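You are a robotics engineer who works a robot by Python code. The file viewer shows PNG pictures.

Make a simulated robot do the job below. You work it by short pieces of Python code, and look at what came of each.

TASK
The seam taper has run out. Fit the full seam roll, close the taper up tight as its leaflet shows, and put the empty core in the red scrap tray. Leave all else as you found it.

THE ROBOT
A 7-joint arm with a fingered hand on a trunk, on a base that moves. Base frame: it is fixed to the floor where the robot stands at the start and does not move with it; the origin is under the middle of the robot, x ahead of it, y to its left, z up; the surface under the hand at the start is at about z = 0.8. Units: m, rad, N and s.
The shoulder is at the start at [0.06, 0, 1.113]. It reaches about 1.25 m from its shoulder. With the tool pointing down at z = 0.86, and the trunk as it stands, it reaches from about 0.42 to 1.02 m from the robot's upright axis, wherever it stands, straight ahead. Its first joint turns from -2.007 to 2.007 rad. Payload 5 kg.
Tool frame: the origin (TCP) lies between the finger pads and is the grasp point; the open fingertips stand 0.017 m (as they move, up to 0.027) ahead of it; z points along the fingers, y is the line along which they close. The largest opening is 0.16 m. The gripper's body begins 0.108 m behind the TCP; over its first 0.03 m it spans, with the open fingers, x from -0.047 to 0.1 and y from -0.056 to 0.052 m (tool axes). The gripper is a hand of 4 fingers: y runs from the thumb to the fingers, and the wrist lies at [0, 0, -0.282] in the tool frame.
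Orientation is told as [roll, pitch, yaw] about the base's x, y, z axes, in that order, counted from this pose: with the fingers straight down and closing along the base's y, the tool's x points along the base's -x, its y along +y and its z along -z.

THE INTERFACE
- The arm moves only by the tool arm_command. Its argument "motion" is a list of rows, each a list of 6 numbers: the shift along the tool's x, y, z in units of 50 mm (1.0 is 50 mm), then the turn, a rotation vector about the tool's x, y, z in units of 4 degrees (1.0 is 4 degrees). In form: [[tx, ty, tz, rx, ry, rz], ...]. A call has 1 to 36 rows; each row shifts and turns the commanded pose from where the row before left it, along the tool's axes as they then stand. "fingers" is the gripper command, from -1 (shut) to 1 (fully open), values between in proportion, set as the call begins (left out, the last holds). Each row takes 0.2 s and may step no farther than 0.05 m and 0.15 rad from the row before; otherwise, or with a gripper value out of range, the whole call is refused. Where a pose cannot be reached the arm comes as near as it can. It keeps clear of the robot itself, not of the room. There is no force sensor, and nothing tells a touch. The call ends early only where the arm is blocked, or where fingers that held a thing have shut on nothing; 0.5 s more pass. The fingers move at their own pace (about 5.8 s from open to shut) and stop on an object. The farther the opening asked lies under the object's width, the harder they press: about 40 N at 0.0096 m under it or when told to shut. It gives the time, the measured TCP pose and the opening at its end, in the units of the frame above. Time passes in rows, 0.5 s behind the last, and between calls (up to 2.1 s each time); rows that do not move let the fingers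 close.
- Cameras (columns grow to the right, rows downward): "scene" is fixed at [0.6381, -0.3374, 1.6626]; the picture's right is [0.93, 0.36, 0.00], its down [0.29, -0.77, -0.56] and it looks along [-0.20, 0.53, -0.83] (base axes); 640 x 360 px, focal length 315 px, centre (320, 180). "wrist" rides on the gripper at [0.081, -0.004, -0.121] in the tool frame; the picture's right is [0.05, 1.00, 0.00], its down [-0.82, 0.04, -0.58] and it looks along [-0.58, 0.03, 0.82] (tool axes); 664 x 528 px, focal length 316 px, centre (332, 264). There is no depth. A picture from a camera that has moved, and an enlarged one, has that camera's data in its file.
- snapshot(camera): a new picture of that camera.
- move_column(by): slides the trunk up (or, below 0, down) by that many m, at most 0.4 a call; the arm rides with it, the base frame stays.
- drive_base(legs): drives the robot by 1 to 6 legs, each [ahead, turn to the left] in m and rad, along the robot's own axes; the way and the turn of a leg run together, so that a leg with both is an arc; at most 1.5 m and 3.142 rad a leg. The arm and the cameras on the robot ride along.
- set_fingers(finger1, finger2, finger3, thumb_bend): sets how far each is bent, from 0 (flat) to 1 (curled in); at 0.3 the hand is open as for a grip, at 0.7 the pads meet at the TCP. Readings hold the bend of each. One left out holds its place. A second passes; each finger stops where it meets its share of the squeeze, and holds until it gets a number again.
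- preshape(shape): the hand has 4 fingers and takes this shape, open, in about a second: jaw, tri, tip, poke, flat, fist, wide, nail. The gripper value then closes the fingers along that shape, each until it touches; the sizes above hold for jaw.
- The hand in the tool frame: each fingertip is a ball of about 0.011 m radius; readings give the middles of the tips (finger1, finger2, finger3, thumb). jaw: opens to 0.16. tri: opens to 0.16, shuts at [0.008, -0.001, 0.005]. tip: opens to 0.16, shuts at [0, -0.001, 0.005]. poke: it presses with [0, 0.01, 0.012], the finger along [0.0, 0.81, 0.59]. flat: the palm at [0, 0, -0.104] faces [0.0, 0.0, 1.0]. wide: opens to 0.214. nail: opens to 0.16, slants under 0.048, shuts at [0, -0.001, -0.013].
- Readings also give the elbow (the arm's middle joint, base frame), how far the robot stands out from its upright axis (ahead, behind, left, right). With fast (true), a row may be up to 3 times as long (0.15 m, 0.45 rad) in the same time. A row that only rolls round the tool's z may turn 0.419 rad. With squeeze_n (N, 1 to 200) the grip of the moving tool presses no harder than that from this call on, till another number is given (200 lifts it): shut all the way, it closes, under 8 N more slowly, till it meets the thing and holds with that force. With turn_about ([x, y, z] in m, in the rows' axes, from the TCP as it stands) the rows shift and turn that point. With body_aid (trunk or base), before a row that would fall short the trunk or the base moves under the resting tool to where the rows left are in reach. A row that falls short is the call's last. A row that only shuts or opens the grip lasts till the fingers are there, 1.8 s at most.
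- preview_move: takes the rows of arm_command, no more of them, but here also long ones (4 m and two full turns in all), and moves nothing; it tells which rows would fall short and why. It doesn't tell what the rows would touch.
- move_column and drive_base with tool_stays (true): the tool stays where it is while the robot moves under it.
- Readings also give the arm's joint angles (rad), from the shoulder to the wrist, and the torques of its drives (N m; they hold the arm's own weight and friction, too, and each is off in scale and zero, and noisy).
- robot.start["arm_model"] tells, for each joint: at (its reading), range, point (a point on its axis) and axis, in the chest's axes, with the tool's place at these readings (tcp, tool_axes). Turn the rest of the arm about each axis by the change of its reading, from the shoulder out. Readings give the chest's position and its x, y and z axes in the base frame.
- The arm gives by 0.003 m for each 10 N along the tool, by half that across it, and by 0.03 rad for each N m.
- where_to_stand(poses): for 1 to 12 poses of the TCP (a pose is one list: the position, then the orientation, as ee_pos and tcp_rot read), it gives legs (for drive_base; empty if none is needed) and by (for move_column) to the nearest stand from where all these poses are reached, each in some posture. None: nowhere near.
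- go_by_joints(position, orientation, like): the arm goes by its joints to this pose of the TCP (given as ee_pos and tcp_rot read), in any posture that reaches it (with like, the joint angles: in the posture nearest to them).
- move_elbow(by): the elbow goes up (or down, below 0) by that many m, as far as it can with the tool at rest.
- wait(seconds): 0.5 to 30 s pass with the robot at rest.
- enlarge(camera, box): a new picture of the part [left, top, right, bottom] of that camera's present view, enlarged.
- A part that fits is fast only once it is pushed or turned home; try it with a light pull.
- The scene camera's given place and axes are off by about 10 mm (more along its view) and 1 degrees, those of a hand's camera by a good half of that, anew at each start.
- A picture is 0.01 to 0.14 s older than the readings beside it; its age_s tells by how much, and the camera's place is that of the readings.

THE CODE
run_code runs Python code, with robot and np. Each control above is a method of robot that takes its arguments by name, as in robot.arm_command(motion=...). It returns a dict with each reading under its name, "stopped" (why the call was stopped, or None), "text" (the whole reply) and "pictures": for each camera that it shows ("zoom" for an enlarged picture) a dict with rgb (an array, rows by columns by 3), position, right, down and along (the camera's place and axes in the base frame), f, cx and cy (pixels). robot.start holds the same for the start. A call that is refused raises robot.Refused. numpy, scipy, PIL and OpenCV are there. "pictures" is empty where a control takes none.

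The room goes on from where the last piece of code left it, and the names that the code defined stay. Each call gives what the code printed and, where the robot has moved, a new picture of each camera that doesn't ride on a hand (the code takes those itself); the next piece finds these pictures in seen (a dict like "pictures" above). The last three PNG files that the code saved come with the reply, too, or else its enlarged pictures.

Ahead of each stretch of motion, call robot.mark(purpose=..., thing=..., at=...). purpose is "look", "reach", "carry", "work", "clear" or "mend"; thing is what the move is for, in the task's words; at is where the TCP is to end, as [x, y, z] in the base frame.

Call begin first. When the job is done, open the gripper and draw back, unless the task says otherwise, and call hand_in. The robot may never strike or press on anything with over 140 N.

Request:
begin()

```text
The code runs in /workdir/runs/start0.
time: 0.0
ee_pos: [0.6901, 0.2542, 0.9669]
tcp_rot: [0.001, -0.002, 0.0]
opening: 0.1601
shape: jaw
bend: [0.3, 0.3, 0.3, 0.3]
fingertips: [[0.0297, 0.0909, 0.0068], [0.0004, 0.0896, 0.0071], [-0.0301, 0.0909, 0.0067], [-0.0006, -0.093, 0.0039]]
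joint angles: [-0.288, 0.562, 0.129, 1.716, -0.089, 0.869, -1.117]
joint torques: [-0.65, -27.89, 1.08, -11.51, 0.12, -0.47, 0.07]
elbow: [0.3481, 0.0927, 1.5131]
trunk travel left (down, up): [-0.468, 0.522]
robot x, y, heading: [-0.001, -0.0008, 0.002]
stands out: [0.758, 0.31, 0.357, 0.35]
chest position: [-0.0008, 0.0008, 1.1146]
chest axes: [[1.0, 0.0001, -0.0001], [-0.0001, 1.0, -0.0002], [0.0001, 0.0002, 1.0]]
at 0 s; pictures: scene
```

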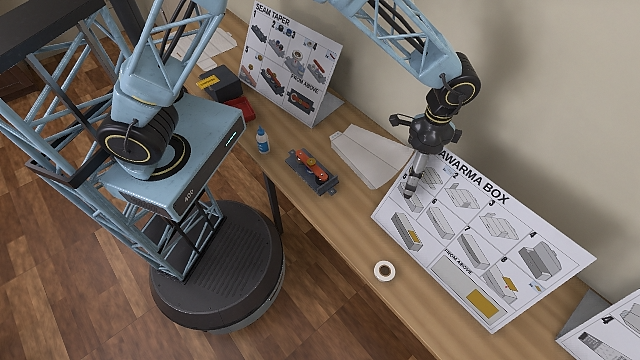

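```python
from PIL import Image
import json
print({k:(v if k not in('pictures','text') else None) for k,v in robot.start.items()})
def save(p,name):
    Image.fromarray(np.asarray(p['rgb']).astype('uint8')).save(name)
r=robot.enlarge(camera='scene',box=[230,0,350,130]); print(r['text']); save(r['pictures']['zoom'],'a.png'); print({k:v for k,v in r['pictures']['zoom'].items() if k!='rgb'})
r=robot.enlarge(camera='scene',box=[270,135,360,205]); save(r['pictures']['zoom'],'b.png')
r=robot.snapshot(camera='wrist'); save(r['pictures']['wrist'],'c.png')
```

```text
{'stopped': None, 'text': None, 'time': 0.0, 'ee_pos': [0.6901, 0.2542, 0.9669], 'tcp_rot': [0.001, -0.002, 0.0], 'opening': 0.1601, 'shape': 'jaw', 'bend': [0.3, 0.3, 0.3, 0.3], 'fingertips': [[0.0297, 0.0909, 0.0068], [0.0004, 0.0896, 0.0071], [-0.0301, 0.0909, 0.0067], [-0.0006, -0.093, 0.0039]], 'joint angles': [-0.288, 0.562, 0.129, 1.716, -0.089, 0.869, -1.117], 'joint torques': [-0.65, -27.89, 1.08, -11.51, 0.12, -0.47, 0.07], 'elbow': [0.3481, 0.0927, 1.5131], 'trunk travel left (down, up)': [-0.468, 0.522], 'robot x, y, heading': [-0.001, -0.0008, 0.002], 'stands out': [0.758, 0.31, 0.357, 0.35], 'chest position': [-0.0008, 0.0008, 1.1146], 'chest axes': [[1.0, 0.0001, -0.0001], [-0.0001, 1.0, -0.0002], [0.0001, 0.0002, 1.0]], 'pictures': None, 'arm_model': {'at': [-0.28798, 0.56217, 0.12881, 1.71566, -0.08866, 0.86935, -1.11614], 'range': [[-1.95477, 1.95477], [-0.31416, 2.70526], [-2.56563, 2.56563], [0.03491, 2.56563], [-2.86234, 2.86234], [-2.00713, 2.00713], [-3.00197, 3.00197]], 'point': [[0.0599, -0.0002, -0.0999], [0.0599, -0.0002, 0.0001], [0.1364, 0.0225, 0.1268], [0.3481, 0.091, 0.3997], [0.476, 0.1492, 0.3375], [0.691, 0.2545, 0.1354], [0.691, 0.2546, 0.0654]], 'axis': [[0.0001, 0.0002, -1.0],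 [-0.2841, 0.9588, 0.0001], [0.5109, 0.1513, 0.8462], [-0.386, 0.92, 0.0686], [0.6863, 0.3361, -0.645], [-0.439, 0.8985, 0.0009], [0.0, 0.0011, -1.0]], 'slides': [False, False, False, False, False, False, False], 'tcp': [0.691, 0.2548, -0.1464], 'tool_axes': [[-1.0, 0.0001, 0.0], [0.0001, 1.0, 0.0011], [0.0, 0.0011, -1.0]]}}
2.77 times; it has an f, cx and cy of its own
{'position': array([ 0.6381, -0.3374,  1.6626]), 'right': array([0.9346, 0.3556, 0.    ]), 'down': array([ 0.2939, -0.7725, -0.5629]), 'along': array([-0.2002,  0.5261, -0.8265]), 'f': 873.3, 'cx': 403.1, 'cy': 498.5, 'age_s': 0.034}
at 0 s; pictures: a.png, b.png, c.png
```

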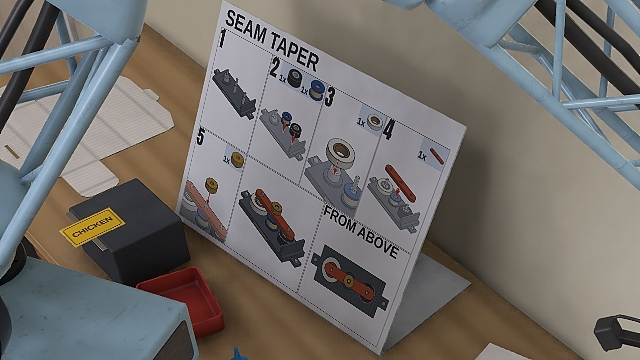

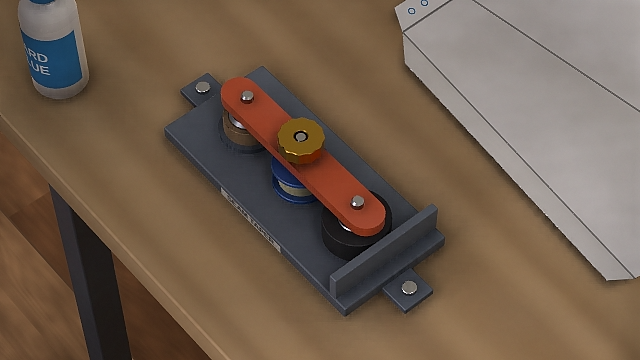

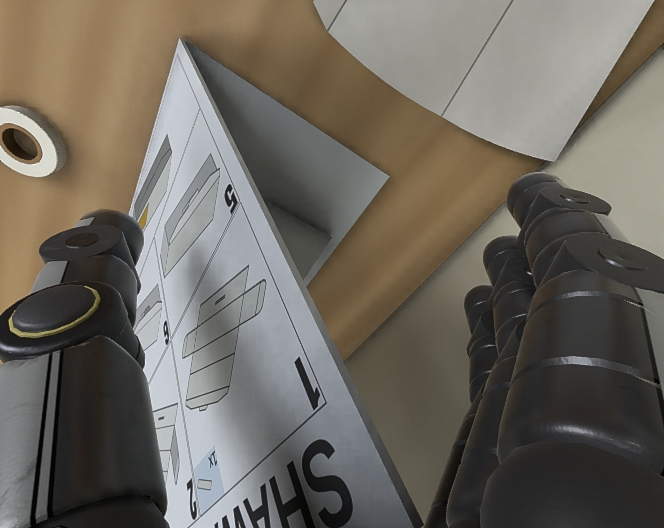

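```python
Z={}
for n,b in dict(a=[240,15,310,60],b=[275,30,345,85],c=[235,55,335,125]).items():
    r=robot.enlarge(camera='scene',box=b); print(r['text']); Z[n]=r['pictures']['zoom']
    Image.fromarray(Z[n]['rgb']).resize((1280,720),Image.LANCZOS).save(n+'.png')
```

```text
8.00 times; it has an f, cx and cy of its own
6.55 times; it has an f, cx and cy of its own
5.14 times; it has an f, cx and cy of its own
at 0 s; pictures: a.png, b.png, c.png
```

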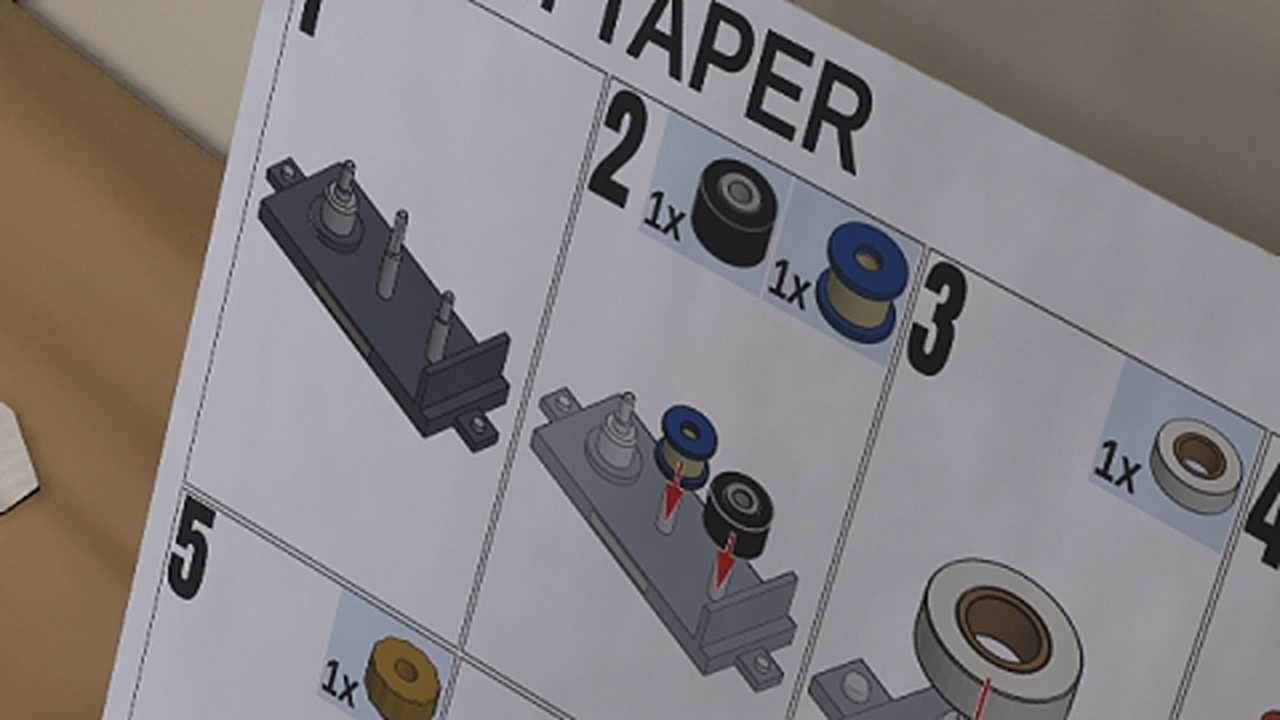

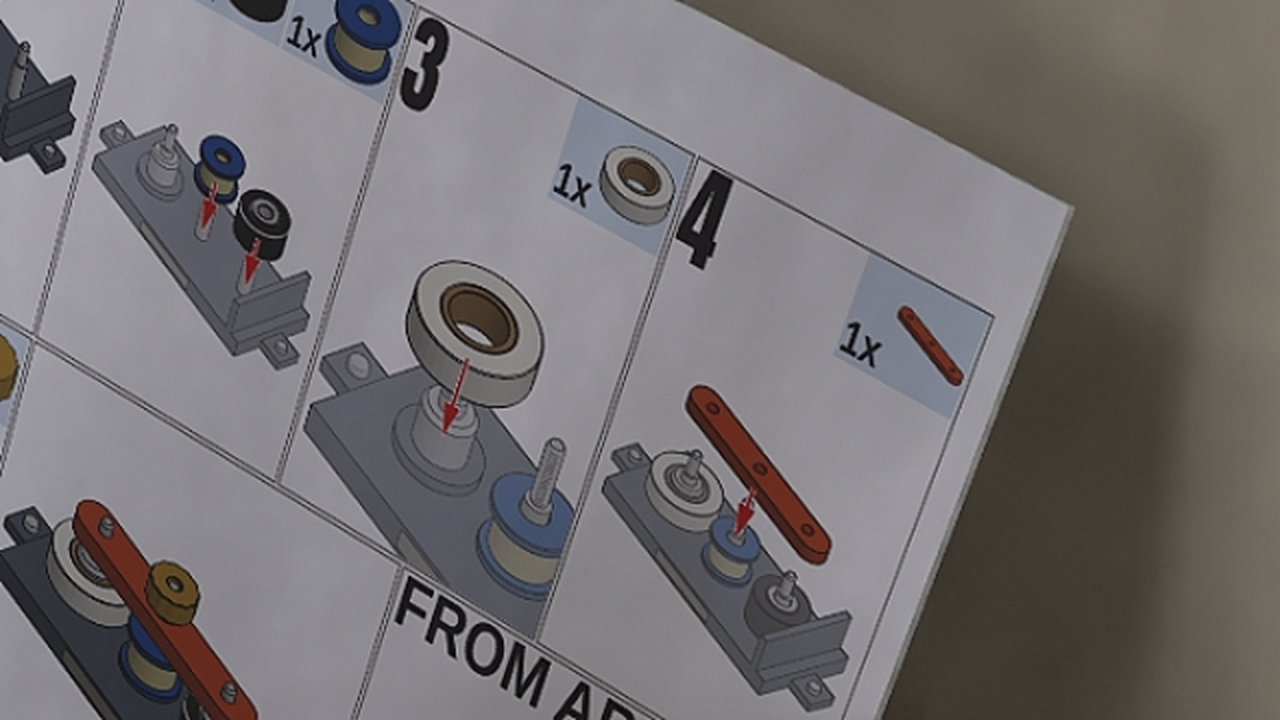

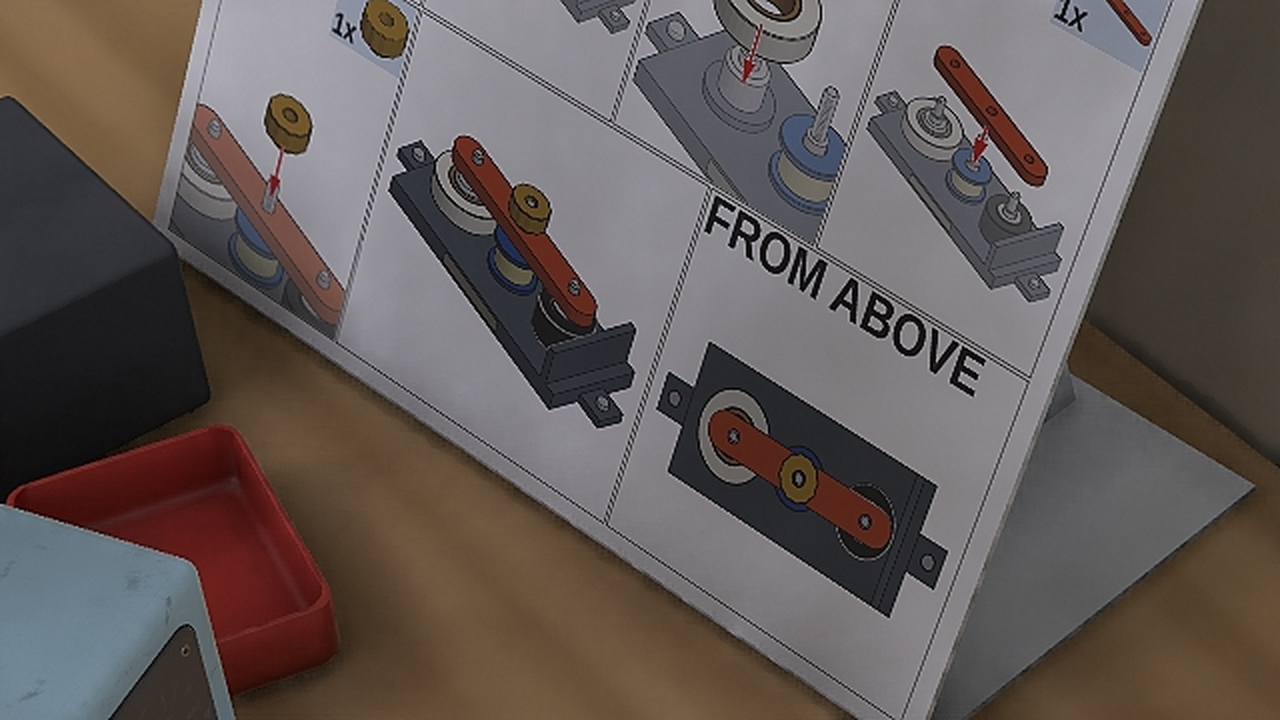

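```python
for n,b in dict(a=[280,140,344,200],b=[355,250,415,292],c=[200,80,290,160]).items():
    r=robot.enlarge(camera='scene',box=b); print(r['text']); Z[n]=r['pictures']['zoom']
    print({k:v for k,v in Z[n].items() if k in('f','cx','cy')},Z[n]['rgb'].shape)
    Image.fromarray(Z[n]['rgb']).resize((1280,720),Image.LANCZOS).save(n+'.png')
```

```text
6.00 times; it has an f, cx and cy of its own
{'f': 1892.1, 'cx': 368.0, 'cy': 240.0} (360, 640, 3)
8.57 times; it has an f, cx and cy of its own
{'f': 2703.0, 'cx': -237.1, 'cy': -600.0} (360, 640, 3)
4.50 times; it has an f, cx and cy of its own
{'f': 1419.1, 'cx': 657.5, 'cy': 450.0} (360, 640, 3)
at 0 s; pictures: a.png, b.png, c.png
```

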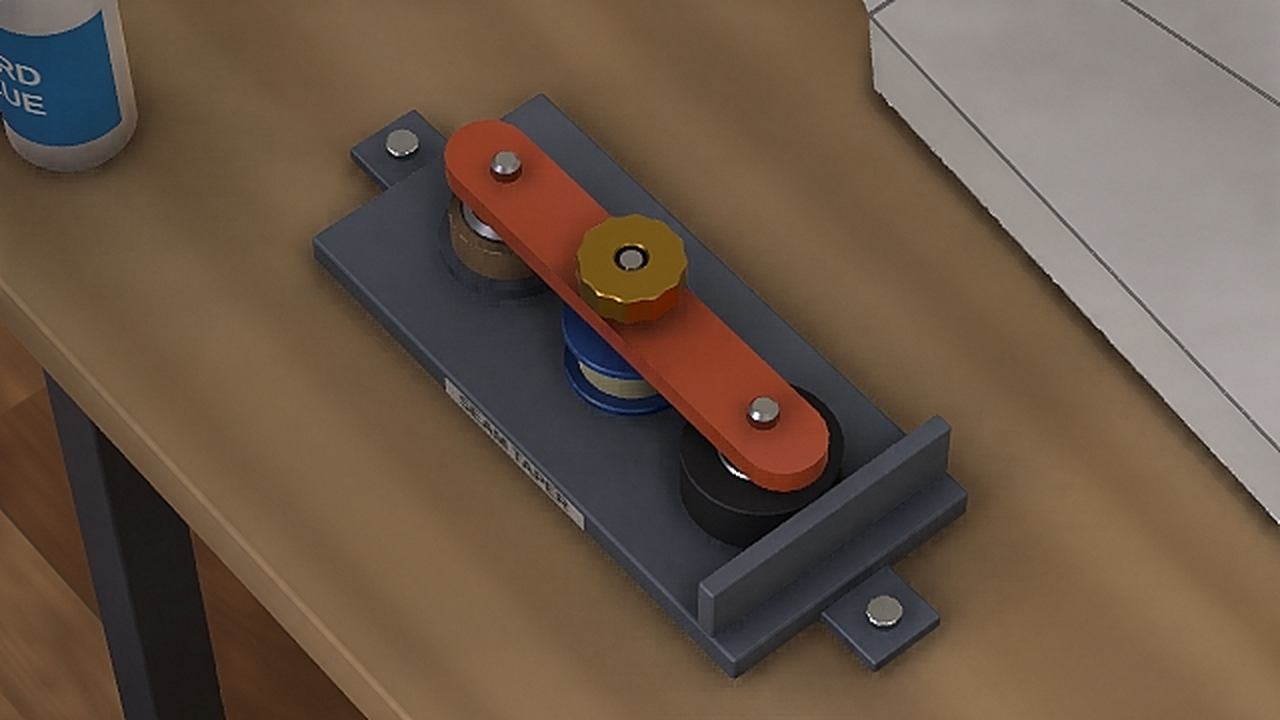

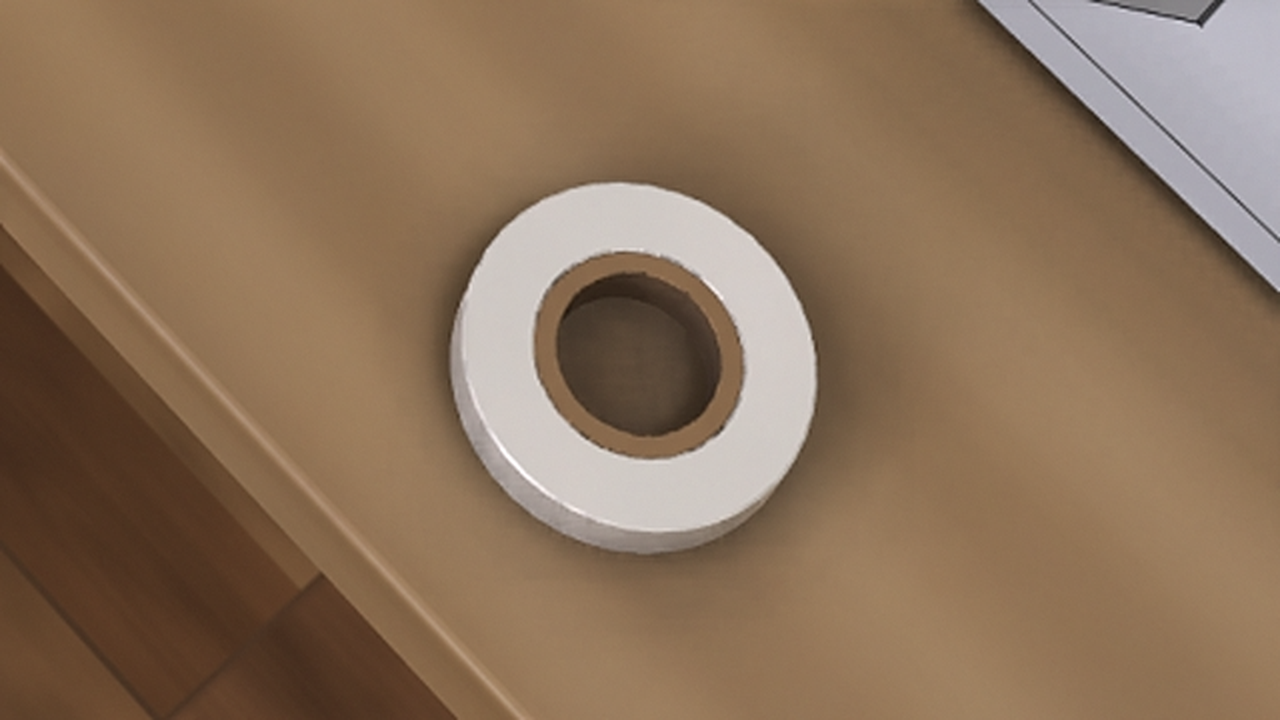

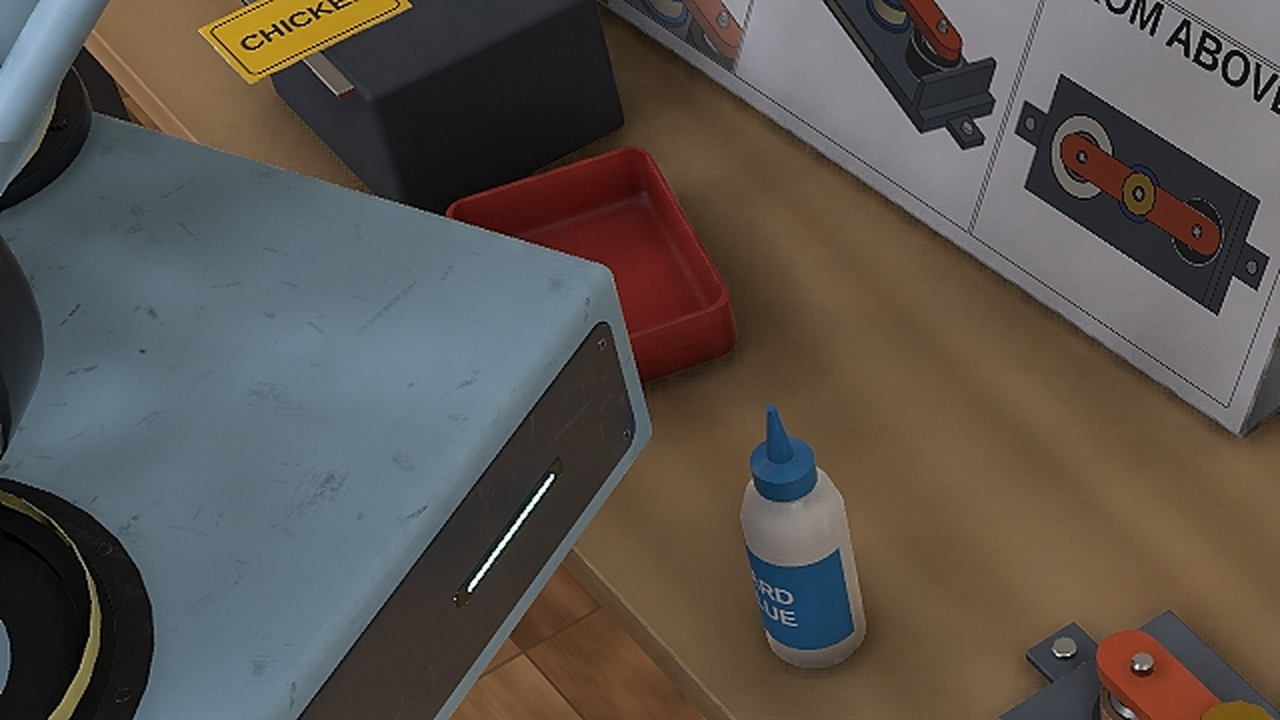

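```python
from scipy.spatial.transform import Rotation as Rot
import cv2
np.set_printoptions(precision=4,suppress=True,linewidth=160)
def ray(p,u,v):
    d=np.array(p['along'])+(u-p['cx'])/p['f']*np.array(p['right'])+(v-p['cy'])/p['f']*np.array(p['down'])
    return np.array(p['position'],float),d/np.linalg.norm(d)
def onz(p,u,v,z):
    o,d=ray(p,u,v); return o+d*(z-o[2])/d[2]
def proj(p,X):
    d=np.array(X)-np.array(p['position']); w=d@np.array(p['along'])
    return np.stack([p['cx']+p['f']*(d@np.array(p['right']))/w,p['cy']+p['f']*(d@np.array(p['down']))/w],-1)
def tri(rays):
    A=np.zeros((3,3));b=np.zeros(3)
    for o,d in rays:
        M=np.eye(3)-np.outer(d,d);A+=M;b+=M@o
    X=np.linalg.solve(A,b)
    return X,[np.linalg.norm(np.cross(X-o,d)) for o,d in rays]
S0=dict(Z)
a=S0['a']
for n,(u,v,z) in dict(nut=(631,259,.87),nutL=(577,259,.87),nutR=(686,259,.87),p1=(506,160,.86),p3=(763,407,.86),b1=(402,141,.808),b2=(884,609,.808),c1=(313,240,.81),c2=(541,94,.81),c3=(967,494,.81),c4=(734,662,.81)).items():
    print(n,onz(a,u/2,v/2,z))
b=S0['b']
for n,(u,v,z) in dict(c=(639,355,.82),l=(461,345,.82),r=(817,368,.82),cl=(534,345,.82),cr=(744,365,.82),il=(556,345,.82),ir=(722,365,.82)).items():
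    print(n,onz(b,u/2,v/2,z))
c=S0['c']
for n,(u,v,z) in dict(t1=(447,210,.83),t2=(640,147,.83),t3=(730,305,.83),bot=(815,630,.8),bottop=(772,408,.91),lf=(1243,435,.8),lf2=(610,5,.8)).items():
    print(n,onz(c,u/2,v/2,z))
W0=robot.snapshot(camera='wrist')['pictures']['wrist']
print({k:v for k,v in W0.items() if k!='rgb'})
print(tri([ray(W0,19,143),ray(b,639/2,355/2)]))
sc=robot.start['pictures']['scene']
print(tri([ray(W0,180,38),ray(sc,371,217)]))
for n,(u,v,z) in dict(sh1=(371,217,.8),sh2=(492,334,.8),e1=(270,178,.8),e2=(437,360,.8),blank=(329,140,.8),blank2=(372,190,.8),blank3=(413,150,.8)).items(): print(n,onz(sc,u,v,z))
Image.fromarray(sc['rgb']).resize((1280,720),Image.LANCZOS).save('a.png')
```

```text
nut [0.3951 0.2232 0.87  ]
nutL [0.3818 0.2182 0.87  ]
nutR [0.4087 0.2284 0.87  ]
p1 [0.3477 0.2497 0.86  ]
p3 [0.4421 0.1974 0.86  ]
b1 [0.2978 0.2836 0.808 ]
b2 [0.4829 0.1817 0.808 ]
c1 [0.2895 0.2398 0.81  ]
c2 [0.3295 0.3129 0.81  ]
c3 [0.4919 0.2233 0.81  ]
c4 [0.4518 0.1508 0.81  ]
c [ 0.7036 -0.0159  0.82  ]
l [ 0.6769 -0.0243  0.82  ]
r [ 0.7303 -0.008   0.82  ]
cl [ 0.6877 -0.0202  0.82  ]
cr [ 0.7194 -0.0116  0.82  ]
il [ 0.6909 -0.019   0.82  ]
ir [ 0.7162 -0.0128  0.82  ]
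t1 [-0.0349  0.3932  0.83  ]
t2 [0.0228 0.4575 0.83  ]
t3 [0.104 0.385 0.83 ]
bot [0.1997 0.2618 0.8   ]
bottop [0.1942 0.2738 0.91  ]
lf [0.3185 0.4187 0.8   ]
lf2 [-0.0597  0.5682  0.8   ]
{'position': array([0.6099, 0.2506, 1.087 ]), 'right': array([-0.0506,  0.9988,  0.0004]), 'down': array([0.8159, 0.0411, 0.5767]), 'along': array([ 0.576 ,  0.0296, -0.8169]), 'f': 316.1, 'cx': 332.0, 'cy': 264.0, 'age_s': 0.02}
(array([ 0.6996, -0.0121,  0.8072]), [np.float64(0.005019872432819942), np.float64(0.0050198724328200306)])
(array([0.619 , 0.1388, 0.8002]), [np.float64(0.005096270080724996), np.float64(0.005096270080724973)])
sh1 [0.624 0.139 0.8  ]
sh2 [ 0.993 -0.069  0.8  ]
e1 [0.2709 0.1601 0.8   ]
e2 [ 0.8744 -0.1743  0.8   ]
blank [0.3973 0.3872 0.8   ]
blank2 [0.6006 0.235  0.8   ]
blank3 [0.6911 0.4488 0.8   ]
at 0 s; pictures: a.png
```

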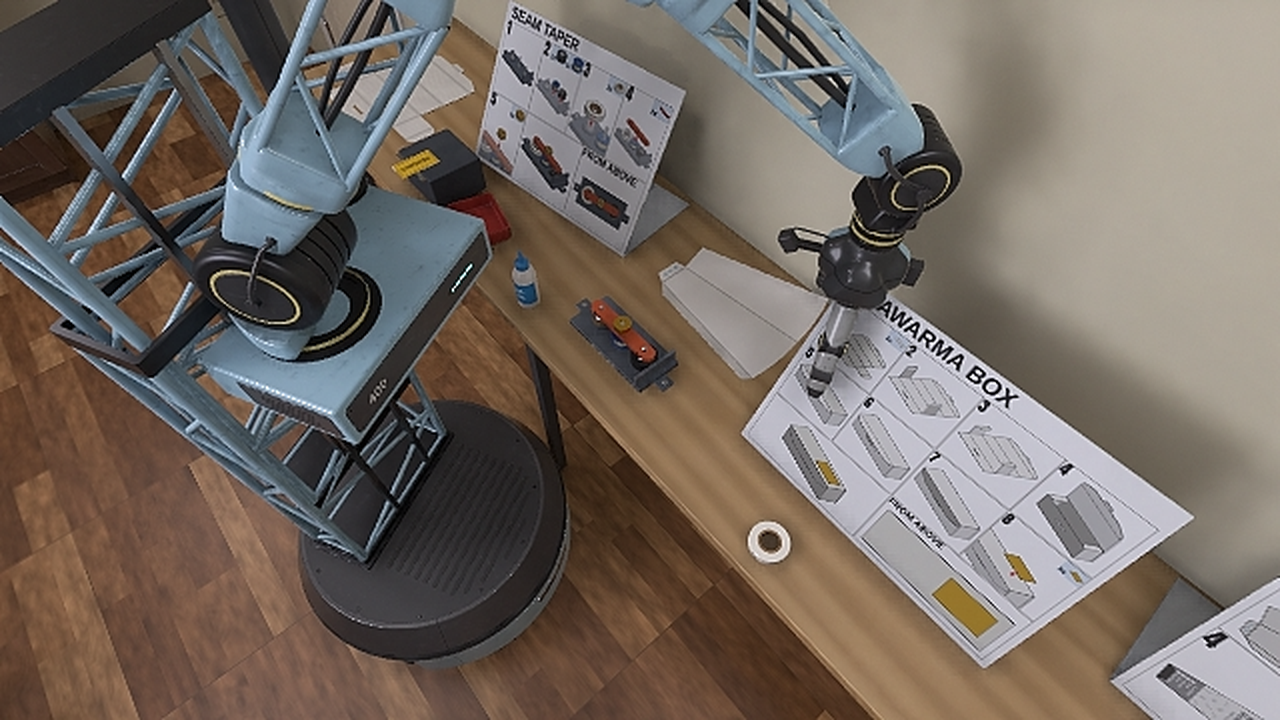

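```python
t=np.array([0.875,-0.485,0]);t/=np.linalg.norm(t); nrm=np.array([-t[1],t[0],0])
def onplane(p,u,v,P,N):
    o,d=ray(p,u,v); return o+d*((P-o)@N)/(d@N)
BR=onz(sc,492,334,.8);BL=onz(sc,371,217,.8)
TR=onplane(sc,597,259,BR,t);print('TR',TR,'TL',BL+TR-BR)
L2=onz(sc,312,128,.8);print(L2,onplane(sc,343,45,L2,t))
AM=robot.start['arm_model']
def fk(q,chest=np.array([-0.0008,0.0008,1.1146]),Rc=np.eye(3),pts=False):
    R=np.eye(3);p=np.zeros(3);P=[]
    for i in range(7):
        ax=np.array(AM['axis'][i]);ax=ax/np.linalg.norm(ax);pt=np.array(AM['point'][i])
        P.append(chest+Rc@(R@pt+p))
        Ri=Rot.from_rotvec(ax*(q[i]-AM['at'][i])).as_matrix()
        p=p+R@(pt-Ri@pt);R=R@Ri
    X=chest+Rc@(R@np.array(AM['tcp'])+p);RR=Rc@R@np.array(AM['tool_axes']).T
    return (X,RR,P) if pts else (X,RR)
print(fk(robot.start['joint angles']))
R0=np.diag([-1.,1,-1])
def Rof(rpy): return Rot.from_euler('xyz',rpy).as_matrix()@R0
def rpyof(R): return Rot.from_matrix(R@R0.T).as_euler('xyz')
for poses in ([[0.395,0.223,0.865,0,0,0],[0.348,0.25,0.83,0,0,-0.5],[0.348,0.25,0.95,0,0,-0.5],[0.70,-0.015,0.815,0,0,0]],[[0.035,0.39,0.85,0,0,0]],[[0.035,0.39,0.97,0,0,0]],[[0.395,0.223,0.865,0,0,0],[0.348,0.25,0.83,0,0,-0.5],[0.348,0.25,0.95,0,0,-0.5],[0.70,-0.015,0.815,0,0,0],[0.035,0.39,0.85,0,0,0],[0.035,0.39,0.95,0,0,0]]):
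    r=robot.where_to_stand(poses=poses);print(r['text'])
r=robot.enlarge(camera='scene',box=[370,90,490,220]);Image.fromarray(r['pictures']['zoom']['rgb']).resize((1280,720),Image.LANCZOS).save('a.png')
```

```text
TR [1.0629 0.057  1.0709] TL [0.6939 0.265  1.0709]
[0.3178 0.4203 0.8   ] [0.3826 0.5372 1.0825]
(array([0.6901, 0.2556, 0.9682]), array([[-1.    , -0.0012,  0.0002],
       [-0.0012,  1.    ,  0.001 ],
       [-0.0003,  0.001 , -1.    ]]))
legs: []
by: 0.0
legs: []
by: 0.0
legs: []
by: 0.0
legs: []
by: 0.0
at 0 s; pictures: scene, a.png
```

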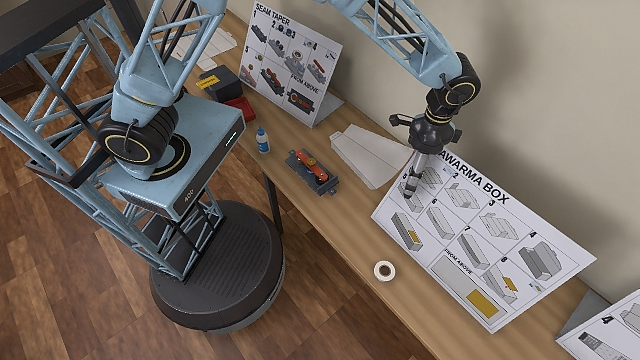

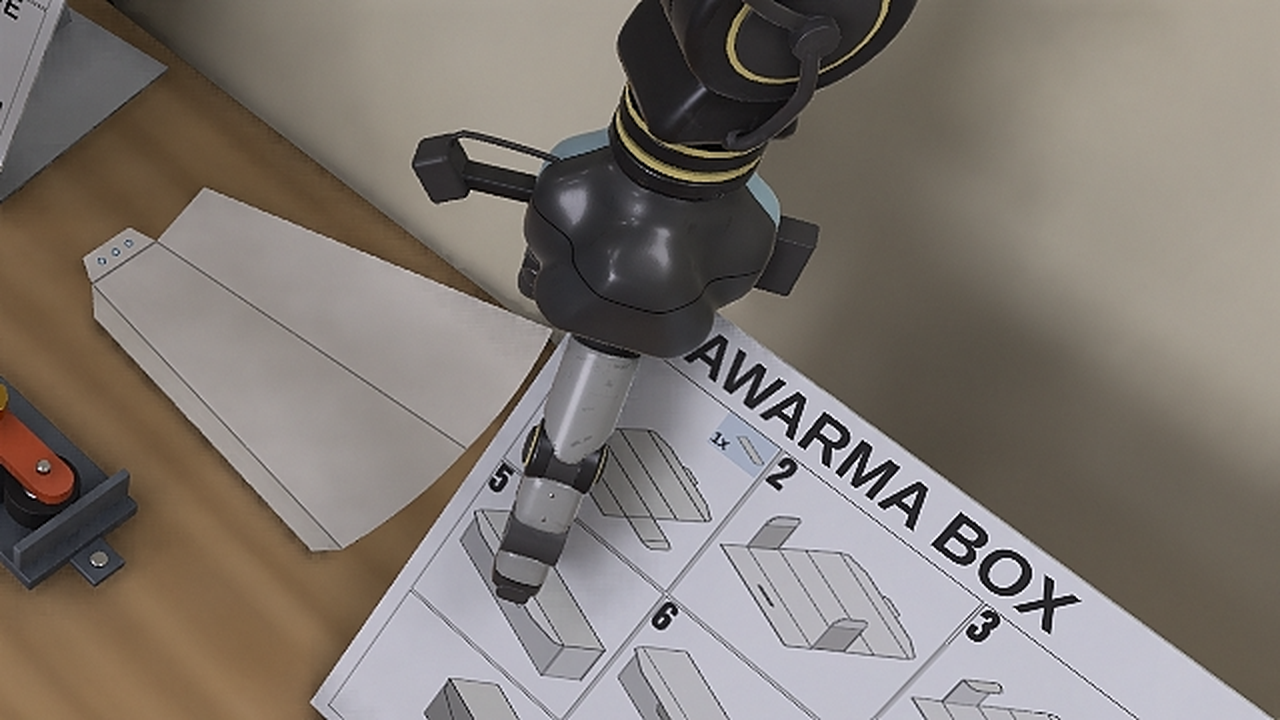

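```python
CMD={'p':np.array(robot.start['ee_pos'],float),'R':Rof(robot.start['tcp_rot'])}
LAST=[robot.start]; LOG=[]
def Ryaw(y): return Rof([0,0,y])
def rows_from(poses,p=None,R=None):
    p=CMD['p'] if p is None else p; R=CMD['R'] if R is None else R
    rows=[]
    for P,Q in poses:
        rows.append([float(x) for x in np.r_[R.T@(np.array(P)-p)/0.05, np.degrees(Rot.from_matrix(R.T@Q).as_rotvec())/4]])
        p,R=np.array(P),Q
    return rows
YAW=[0.0]
def path(wps,step=0.04,astep=0.14,start=None,smooth=0):
    # wps: [x,y,z,yaw]; tool straight down
    pts=np.array([np.r_[CMD['p'],YAW[0]] if start is None else start]+[list(w) for w in wps],float)
    for _ in range(smooth):
        q=[pts[0]]
        for i in range(len(pts)-1):
            if i>0:q.append(.75*pts[i]+.25*pts[i+1])
            if i<len(pts)-2:q.append(.25*pts[i]+.75*pts[i+1])
        pts=np.array(q+[pts[-1]])
    d=np.diff(pts,axis=0);c=np.maximum(np.linalg.norm(d[:,:3],axis=1)/step,abs(d[:,3])/astep)+1e-9
    s=np.r_[0,np.cumsum(c)];n=max(1,int(np.ceil(s[-1]-1e-6)))
    return [np.array([np.interp(x,s,pts[:,k]) for k in range(4)]) for x in np.linspace(0,s[-1],n+1)[1:]]
def grip(w): return float(np.clip(w/0.08-1,-1,1))
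def show(r):
    e=np.array(r['ee_pos'])-CMD['p']; er=Rot.from_matrix(Rof(r['tcp_rot'])@CMD['R'].T).as_rotvec()
    print('t',r['time'],'pos',r['ee_pos'],'rot',r['tcp_rot'],'err mm',np.round(e*1000,1),'erot',np.round(er,3),'open',r['opening'],'stopped',r['stopped'])
    print('   q',r['joint angles'],'tq',r['joint torques']);print('   tips',r['fingertips'],'bend',r['bend'])
def run(pl,fingers=None,quiet=False,**kw):
    poses=[(w[:3],Ryaw(w[3])) for w in pl]
    if fingers is not None: kw['fingers']=fingers
    r=robot.arm_command(motion=rows_from(poses),**kw)
    CMD['p'],CMD['R']=np.array(poses[-1][0]),poses[-1][1];YAW[0]=pl[-1][3]
    LAST[0]=r;LOG.append((dict(CMD),r))
    if not quiet: show(r)
    if r['stopped']: print(r['text'])
    return r
def prev(pl):
    r=robot.preview_move(motion=rows_from([(w[:3],Ryaw(w[3])) for w in pl]));print(r['text'])
pl=path([[0.62,0.252,0.995,0],[0.46,0.23,0.99,-1.2],[0.405,0.224,0.96,-2.4],[0.395,0.223,0.91,-3.65],[0.395,0.223,0.87,-3.65],[0.395,0.223,0.87,1.9]],step=.1,astep=.4)
print(len(pl));prev(pl)
```

```text
25
every row is in reach
fingertips at the last pose, as now bent (base frame): [[0.32, 0.167, 0.864], [0.311, 0.195, 0.864], [0.301, 0.223, 0.864], [0.484, 0.254, 0.866]]
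at 0 s; pictures: scene
```

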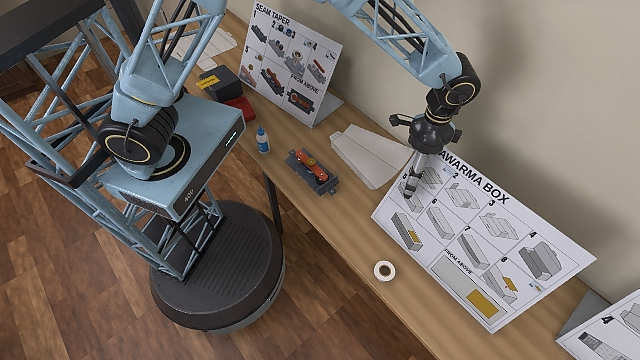

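```python
robot.mark(purpose='reach',thing='thumb nut of the seam taper',at=[0.395,0.223,0.868])
pl=path([[0.675,0.254,0.99,0],[0.59,0.25,1.0,0],[0.45,0.225,0.985,-1.0]],smooth=1)
r=run(pl)
V={}
def wsnap(name,fn=None):
    r=robot.snapshot(camera='wrist');p=r['pictures']['wrist'];p['ee']=np.array(LAST[0]['ee_pos']);p['rot']=np.array(LAST[0]['tcp_rot']);V[name]=p
    if fn: Image.fromarray(p['rgb']).resize((1328,1056),Image.LANCZOS).save(fn)
    return p
print(r['pictures'].keys())
p=wsnap('w1','a.png')
```

```text
t 2.6 pos [0.4509, 0.2243, 0.9859] rot [-0.002, -0.004, -0.996] err mm [ 0.9 -0.7  0.9] erot [-0.004 -0.     0.004] open 0.1601 stopped None
   q [-0.513, 0.169, 0.01, 2.29, -0.007, 0.684, -0.045] tq [-0.92, -15.8, 0.08, -10.22, 0.21, -0.49, 0.13]
   tips [[0.0299, 0.0899, 0.006], [0.0001, 0.0893, 0.0058], [-0.0306, 0.0896, 0.0064], [-0.0006, -0.093, 0.0039]] bend [0.3, 0.3, 0.3, 0.3]
dict_keys([])
at 3 s; pictures: scene, a.png
```

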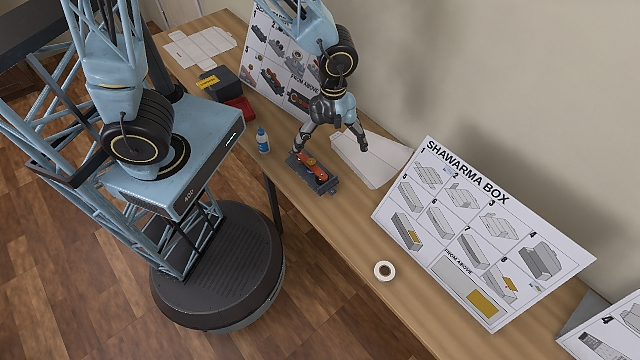

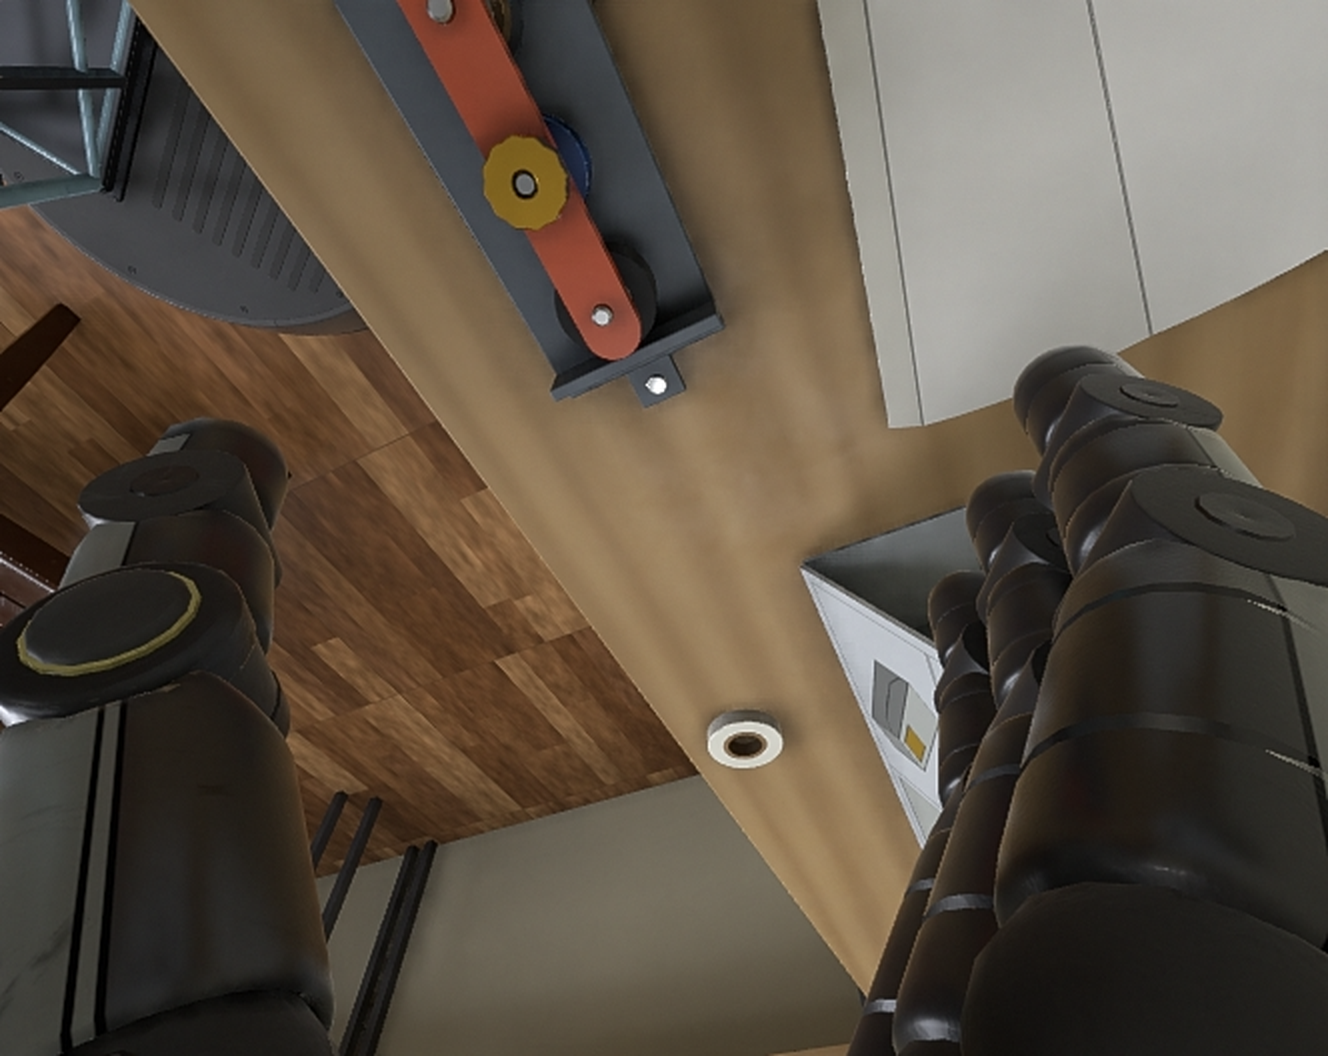

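```python
def zoom(name,cam,box,fn=None,k=2):
    r=robot.enlarge(camera=cam,box=[int(round(x)) for x in box]);p=r['pictures']['zoom'];p['ee']=np.array(LAST[0]['ee_pos']);p['rot']=np.array(LAST[0]['tcp_rot']);p['cam']=cam;V[name]=p
    if fn: Image.fromarray(p['rgb']).resize((p['rgb'].shape[1]*k,p['rgb'].shape[0]*k),Image.LANCZOS).save(fn)
    return p
p=zoom('z1','wrist',[150,0,416,211],'a.png');print({k:v for k,v in p.items() if k!='rgb'})
print(tri([ray(V['w1'],525/2,184/2),ray(a,631/2,259/2)]),tri([ray(V['w1'],602/2,316/2),ray(a,763/2,407/2)]),tri([ray(V['w1'],656/2,385/2),ray(a,884/2,609/2)]))
r=robot.preshape(shape='tip');LAST[0]=r;show(r)
r=run(path([[0.405,0.226,0.955,-2.3]]),fingers=grip(0.055))
p=wsnap('w2','b.png')
```

```text
{'position': array([0.4025, 0.29  , 1.106 ]), 'right': array([ 0.8096,  0.5869, -0.0014]), 'down': array([ 0.4788, -0.6591,  0.5799]), 'along': array([ 0.3395, -0.4702, -0.8147]), 'f': 789.0, 'cx': 454.3, 'cy': 659.0, 'age_s': 0.037, 'ee': array([0.4509, 0.2243, 0.9859]), 'rot': array([-0.002, -0.004, -0.996]), 'cam': 'wrist'}
(array([0.3845, 0.2367, 0.8501]), [np.float64(0.004517934580210231), np.float64(0.004517934580210391)]) (array([0.4329, 0.2102, 0.8388]), [np.float64(0.004260069541624627), np.float64(0.004260069541624836)]) (array([0.4778, 0.185 , 0.7996]), [np.float64(0.0039545677120378635), np.float64(0.0039545677120377725)])
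t 3.5 pos [0.451, 0.2245, 0.9858] rot [-0.004, -0.001, -0.994] err mm [ 1.  -0.5  0.8] erot [-0.003  0.003  0.006] open 0.1602 stopped None
   q [-0.513, 0.169, 0.01, 2.29, -0.007, 0.686, -0.047] tq [-0.47, -16.02, -0.45, -10.08, 0.17, -0.78, 0.14]
   tips [[0.0305, 0.1214, -0.012], [0.0001, 0.0893, 0.0058], [-0.0309, 0.1206, -0.0121], [-0.0006, -0.093, 0.0039]] bend [0.05, 0.3, 0.05, 0.27]
t 6.0 pos [0.4074, 0.2257, 0.955] rot [0.002, 0.0, -2.299] err mm [ 2.4 -0.3  0. ] erot [-0.001 -0.001  0.001] open 0.0548 stopped None
   q [-0.71, 0.168, -0.138, 2.395, 0.038, 0.581, 1.271] tq [-0.31, -15.16, -0.61, -8.95, 0.05, -0.42, 0.13]
   tips [[0.0305, 0.1214, -0.012], [0.0, 0.0357, 0.0061], [-0.0309, 0.1206, -0.0121], [-0.0001, -0.0421, 0.0041]] bend [0.03, 0.58, 0.03, 0.55]
at 6 s; pictures: scene, a.png, b.png
```

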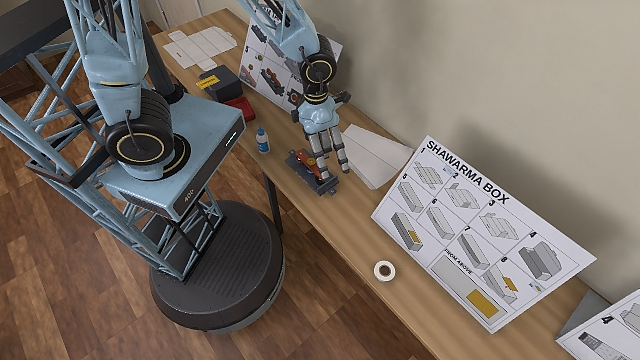

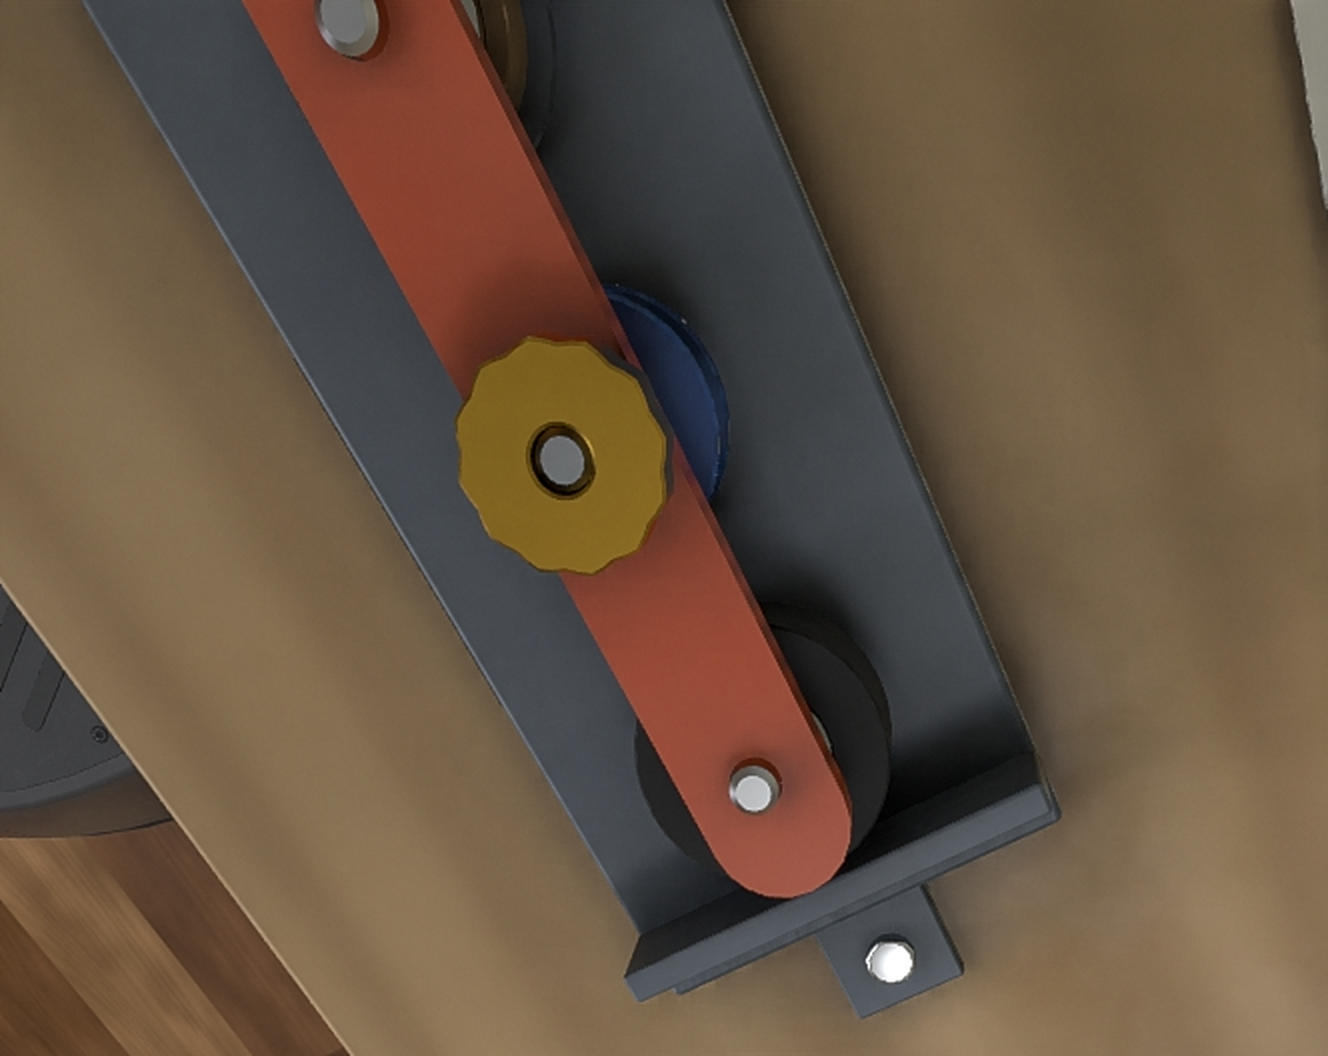

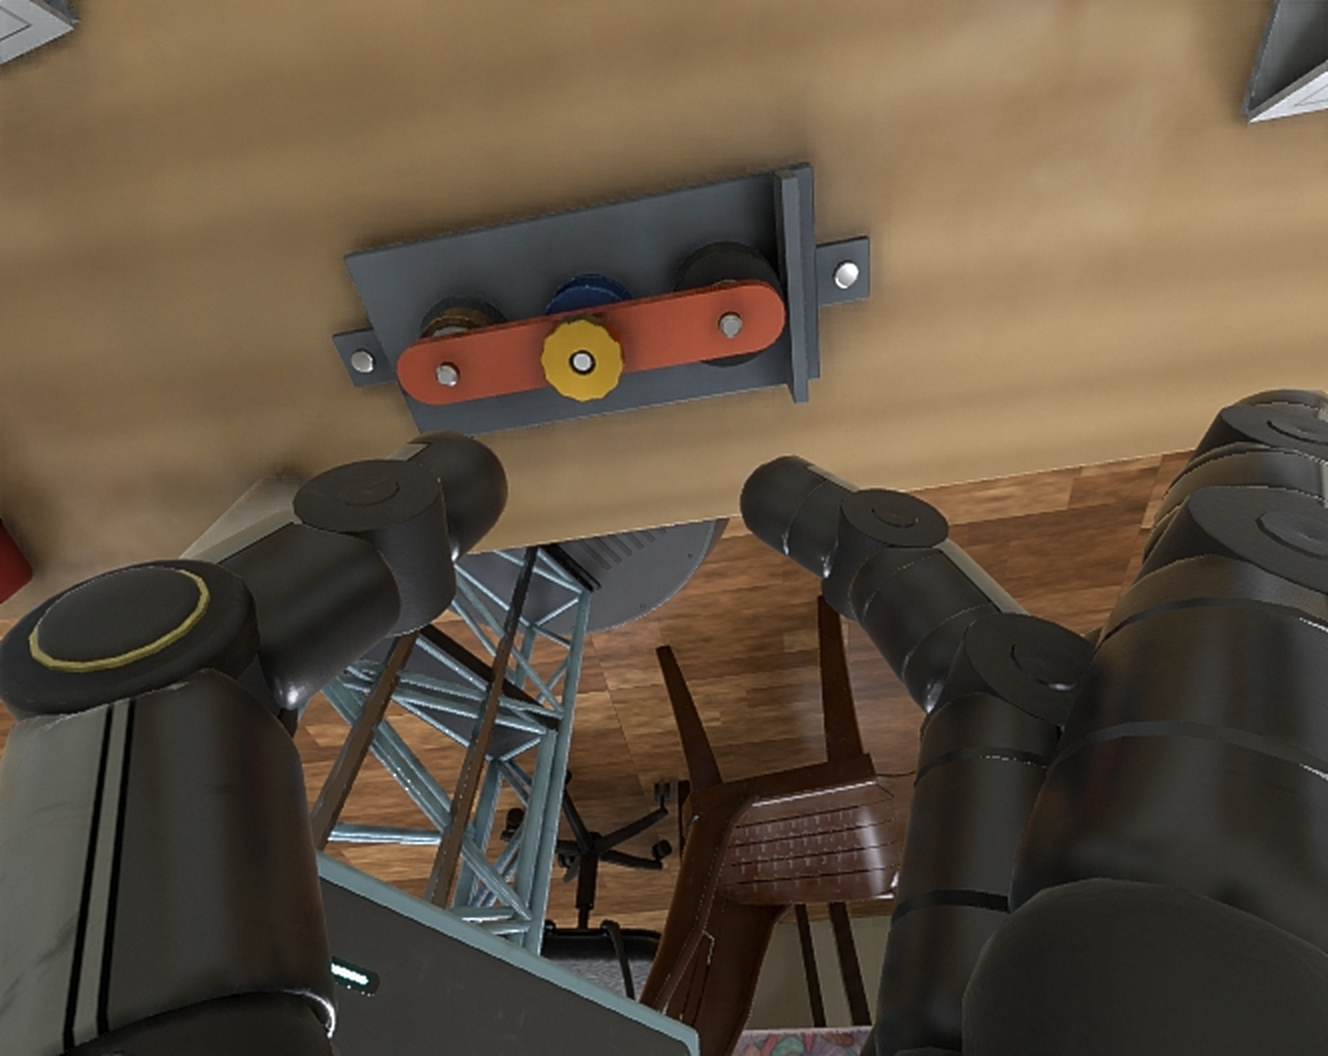

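```python
p=zoom('z2','wrist',[160,50,450,280],'a.png');print({k:v for k,v in p.items() if k!='rgb'})
for n,(u1,v1,u2,v2) in dict(nut=(525,184,582,361),p1=(438,8,446,375),p3=(602,316,731,326),b2=(656,385,846,274)).items():
    print(n,tri([ray(V['w1'],u1/2,v1/2),ray(V['w2'],u2/2,v2/2)]))
```

```text
{'position': array([0.4567, 0.2897, 1.0744]), 'right': array([ 0.7801, -0.6257,  0.0016]), 'down': array([-0.5118, -0.6367,  0.5768]), 'along': array([-0.3598, -0.4507, -0.817 ]), 'f': 723.7, 'cx': 393.8, 'cy': 490.7, 'age_s': 0.038, 'ee': array([0.4074, 0.2257, 0.955 ]), 'rot': array([ 0.002,  0.   , -2.299]), 'cam': 'wrist'}
nut (array([0.3799, 0.2387, 0.847 ]), [np.float64(0.0037319492241508585), np.float64(0.0037319492241509366)])
p1 (array([0.3319, 0.2657, 0.8391]), [np.float64(0.004160598010237477), np.float64(0.004160598010237456)])
p3 (array([0.4293, 0.2103, 0.8323]), [np.float64(0.003382051700705895), np.float64(0.003382051700706002)])
b2 (array([0.4762, 0.1835, 0.7883]), [np.float64(0.0036380789821020523), np.float64(0.0036380789821020792)])
at 6 s; pictures: a.png
```

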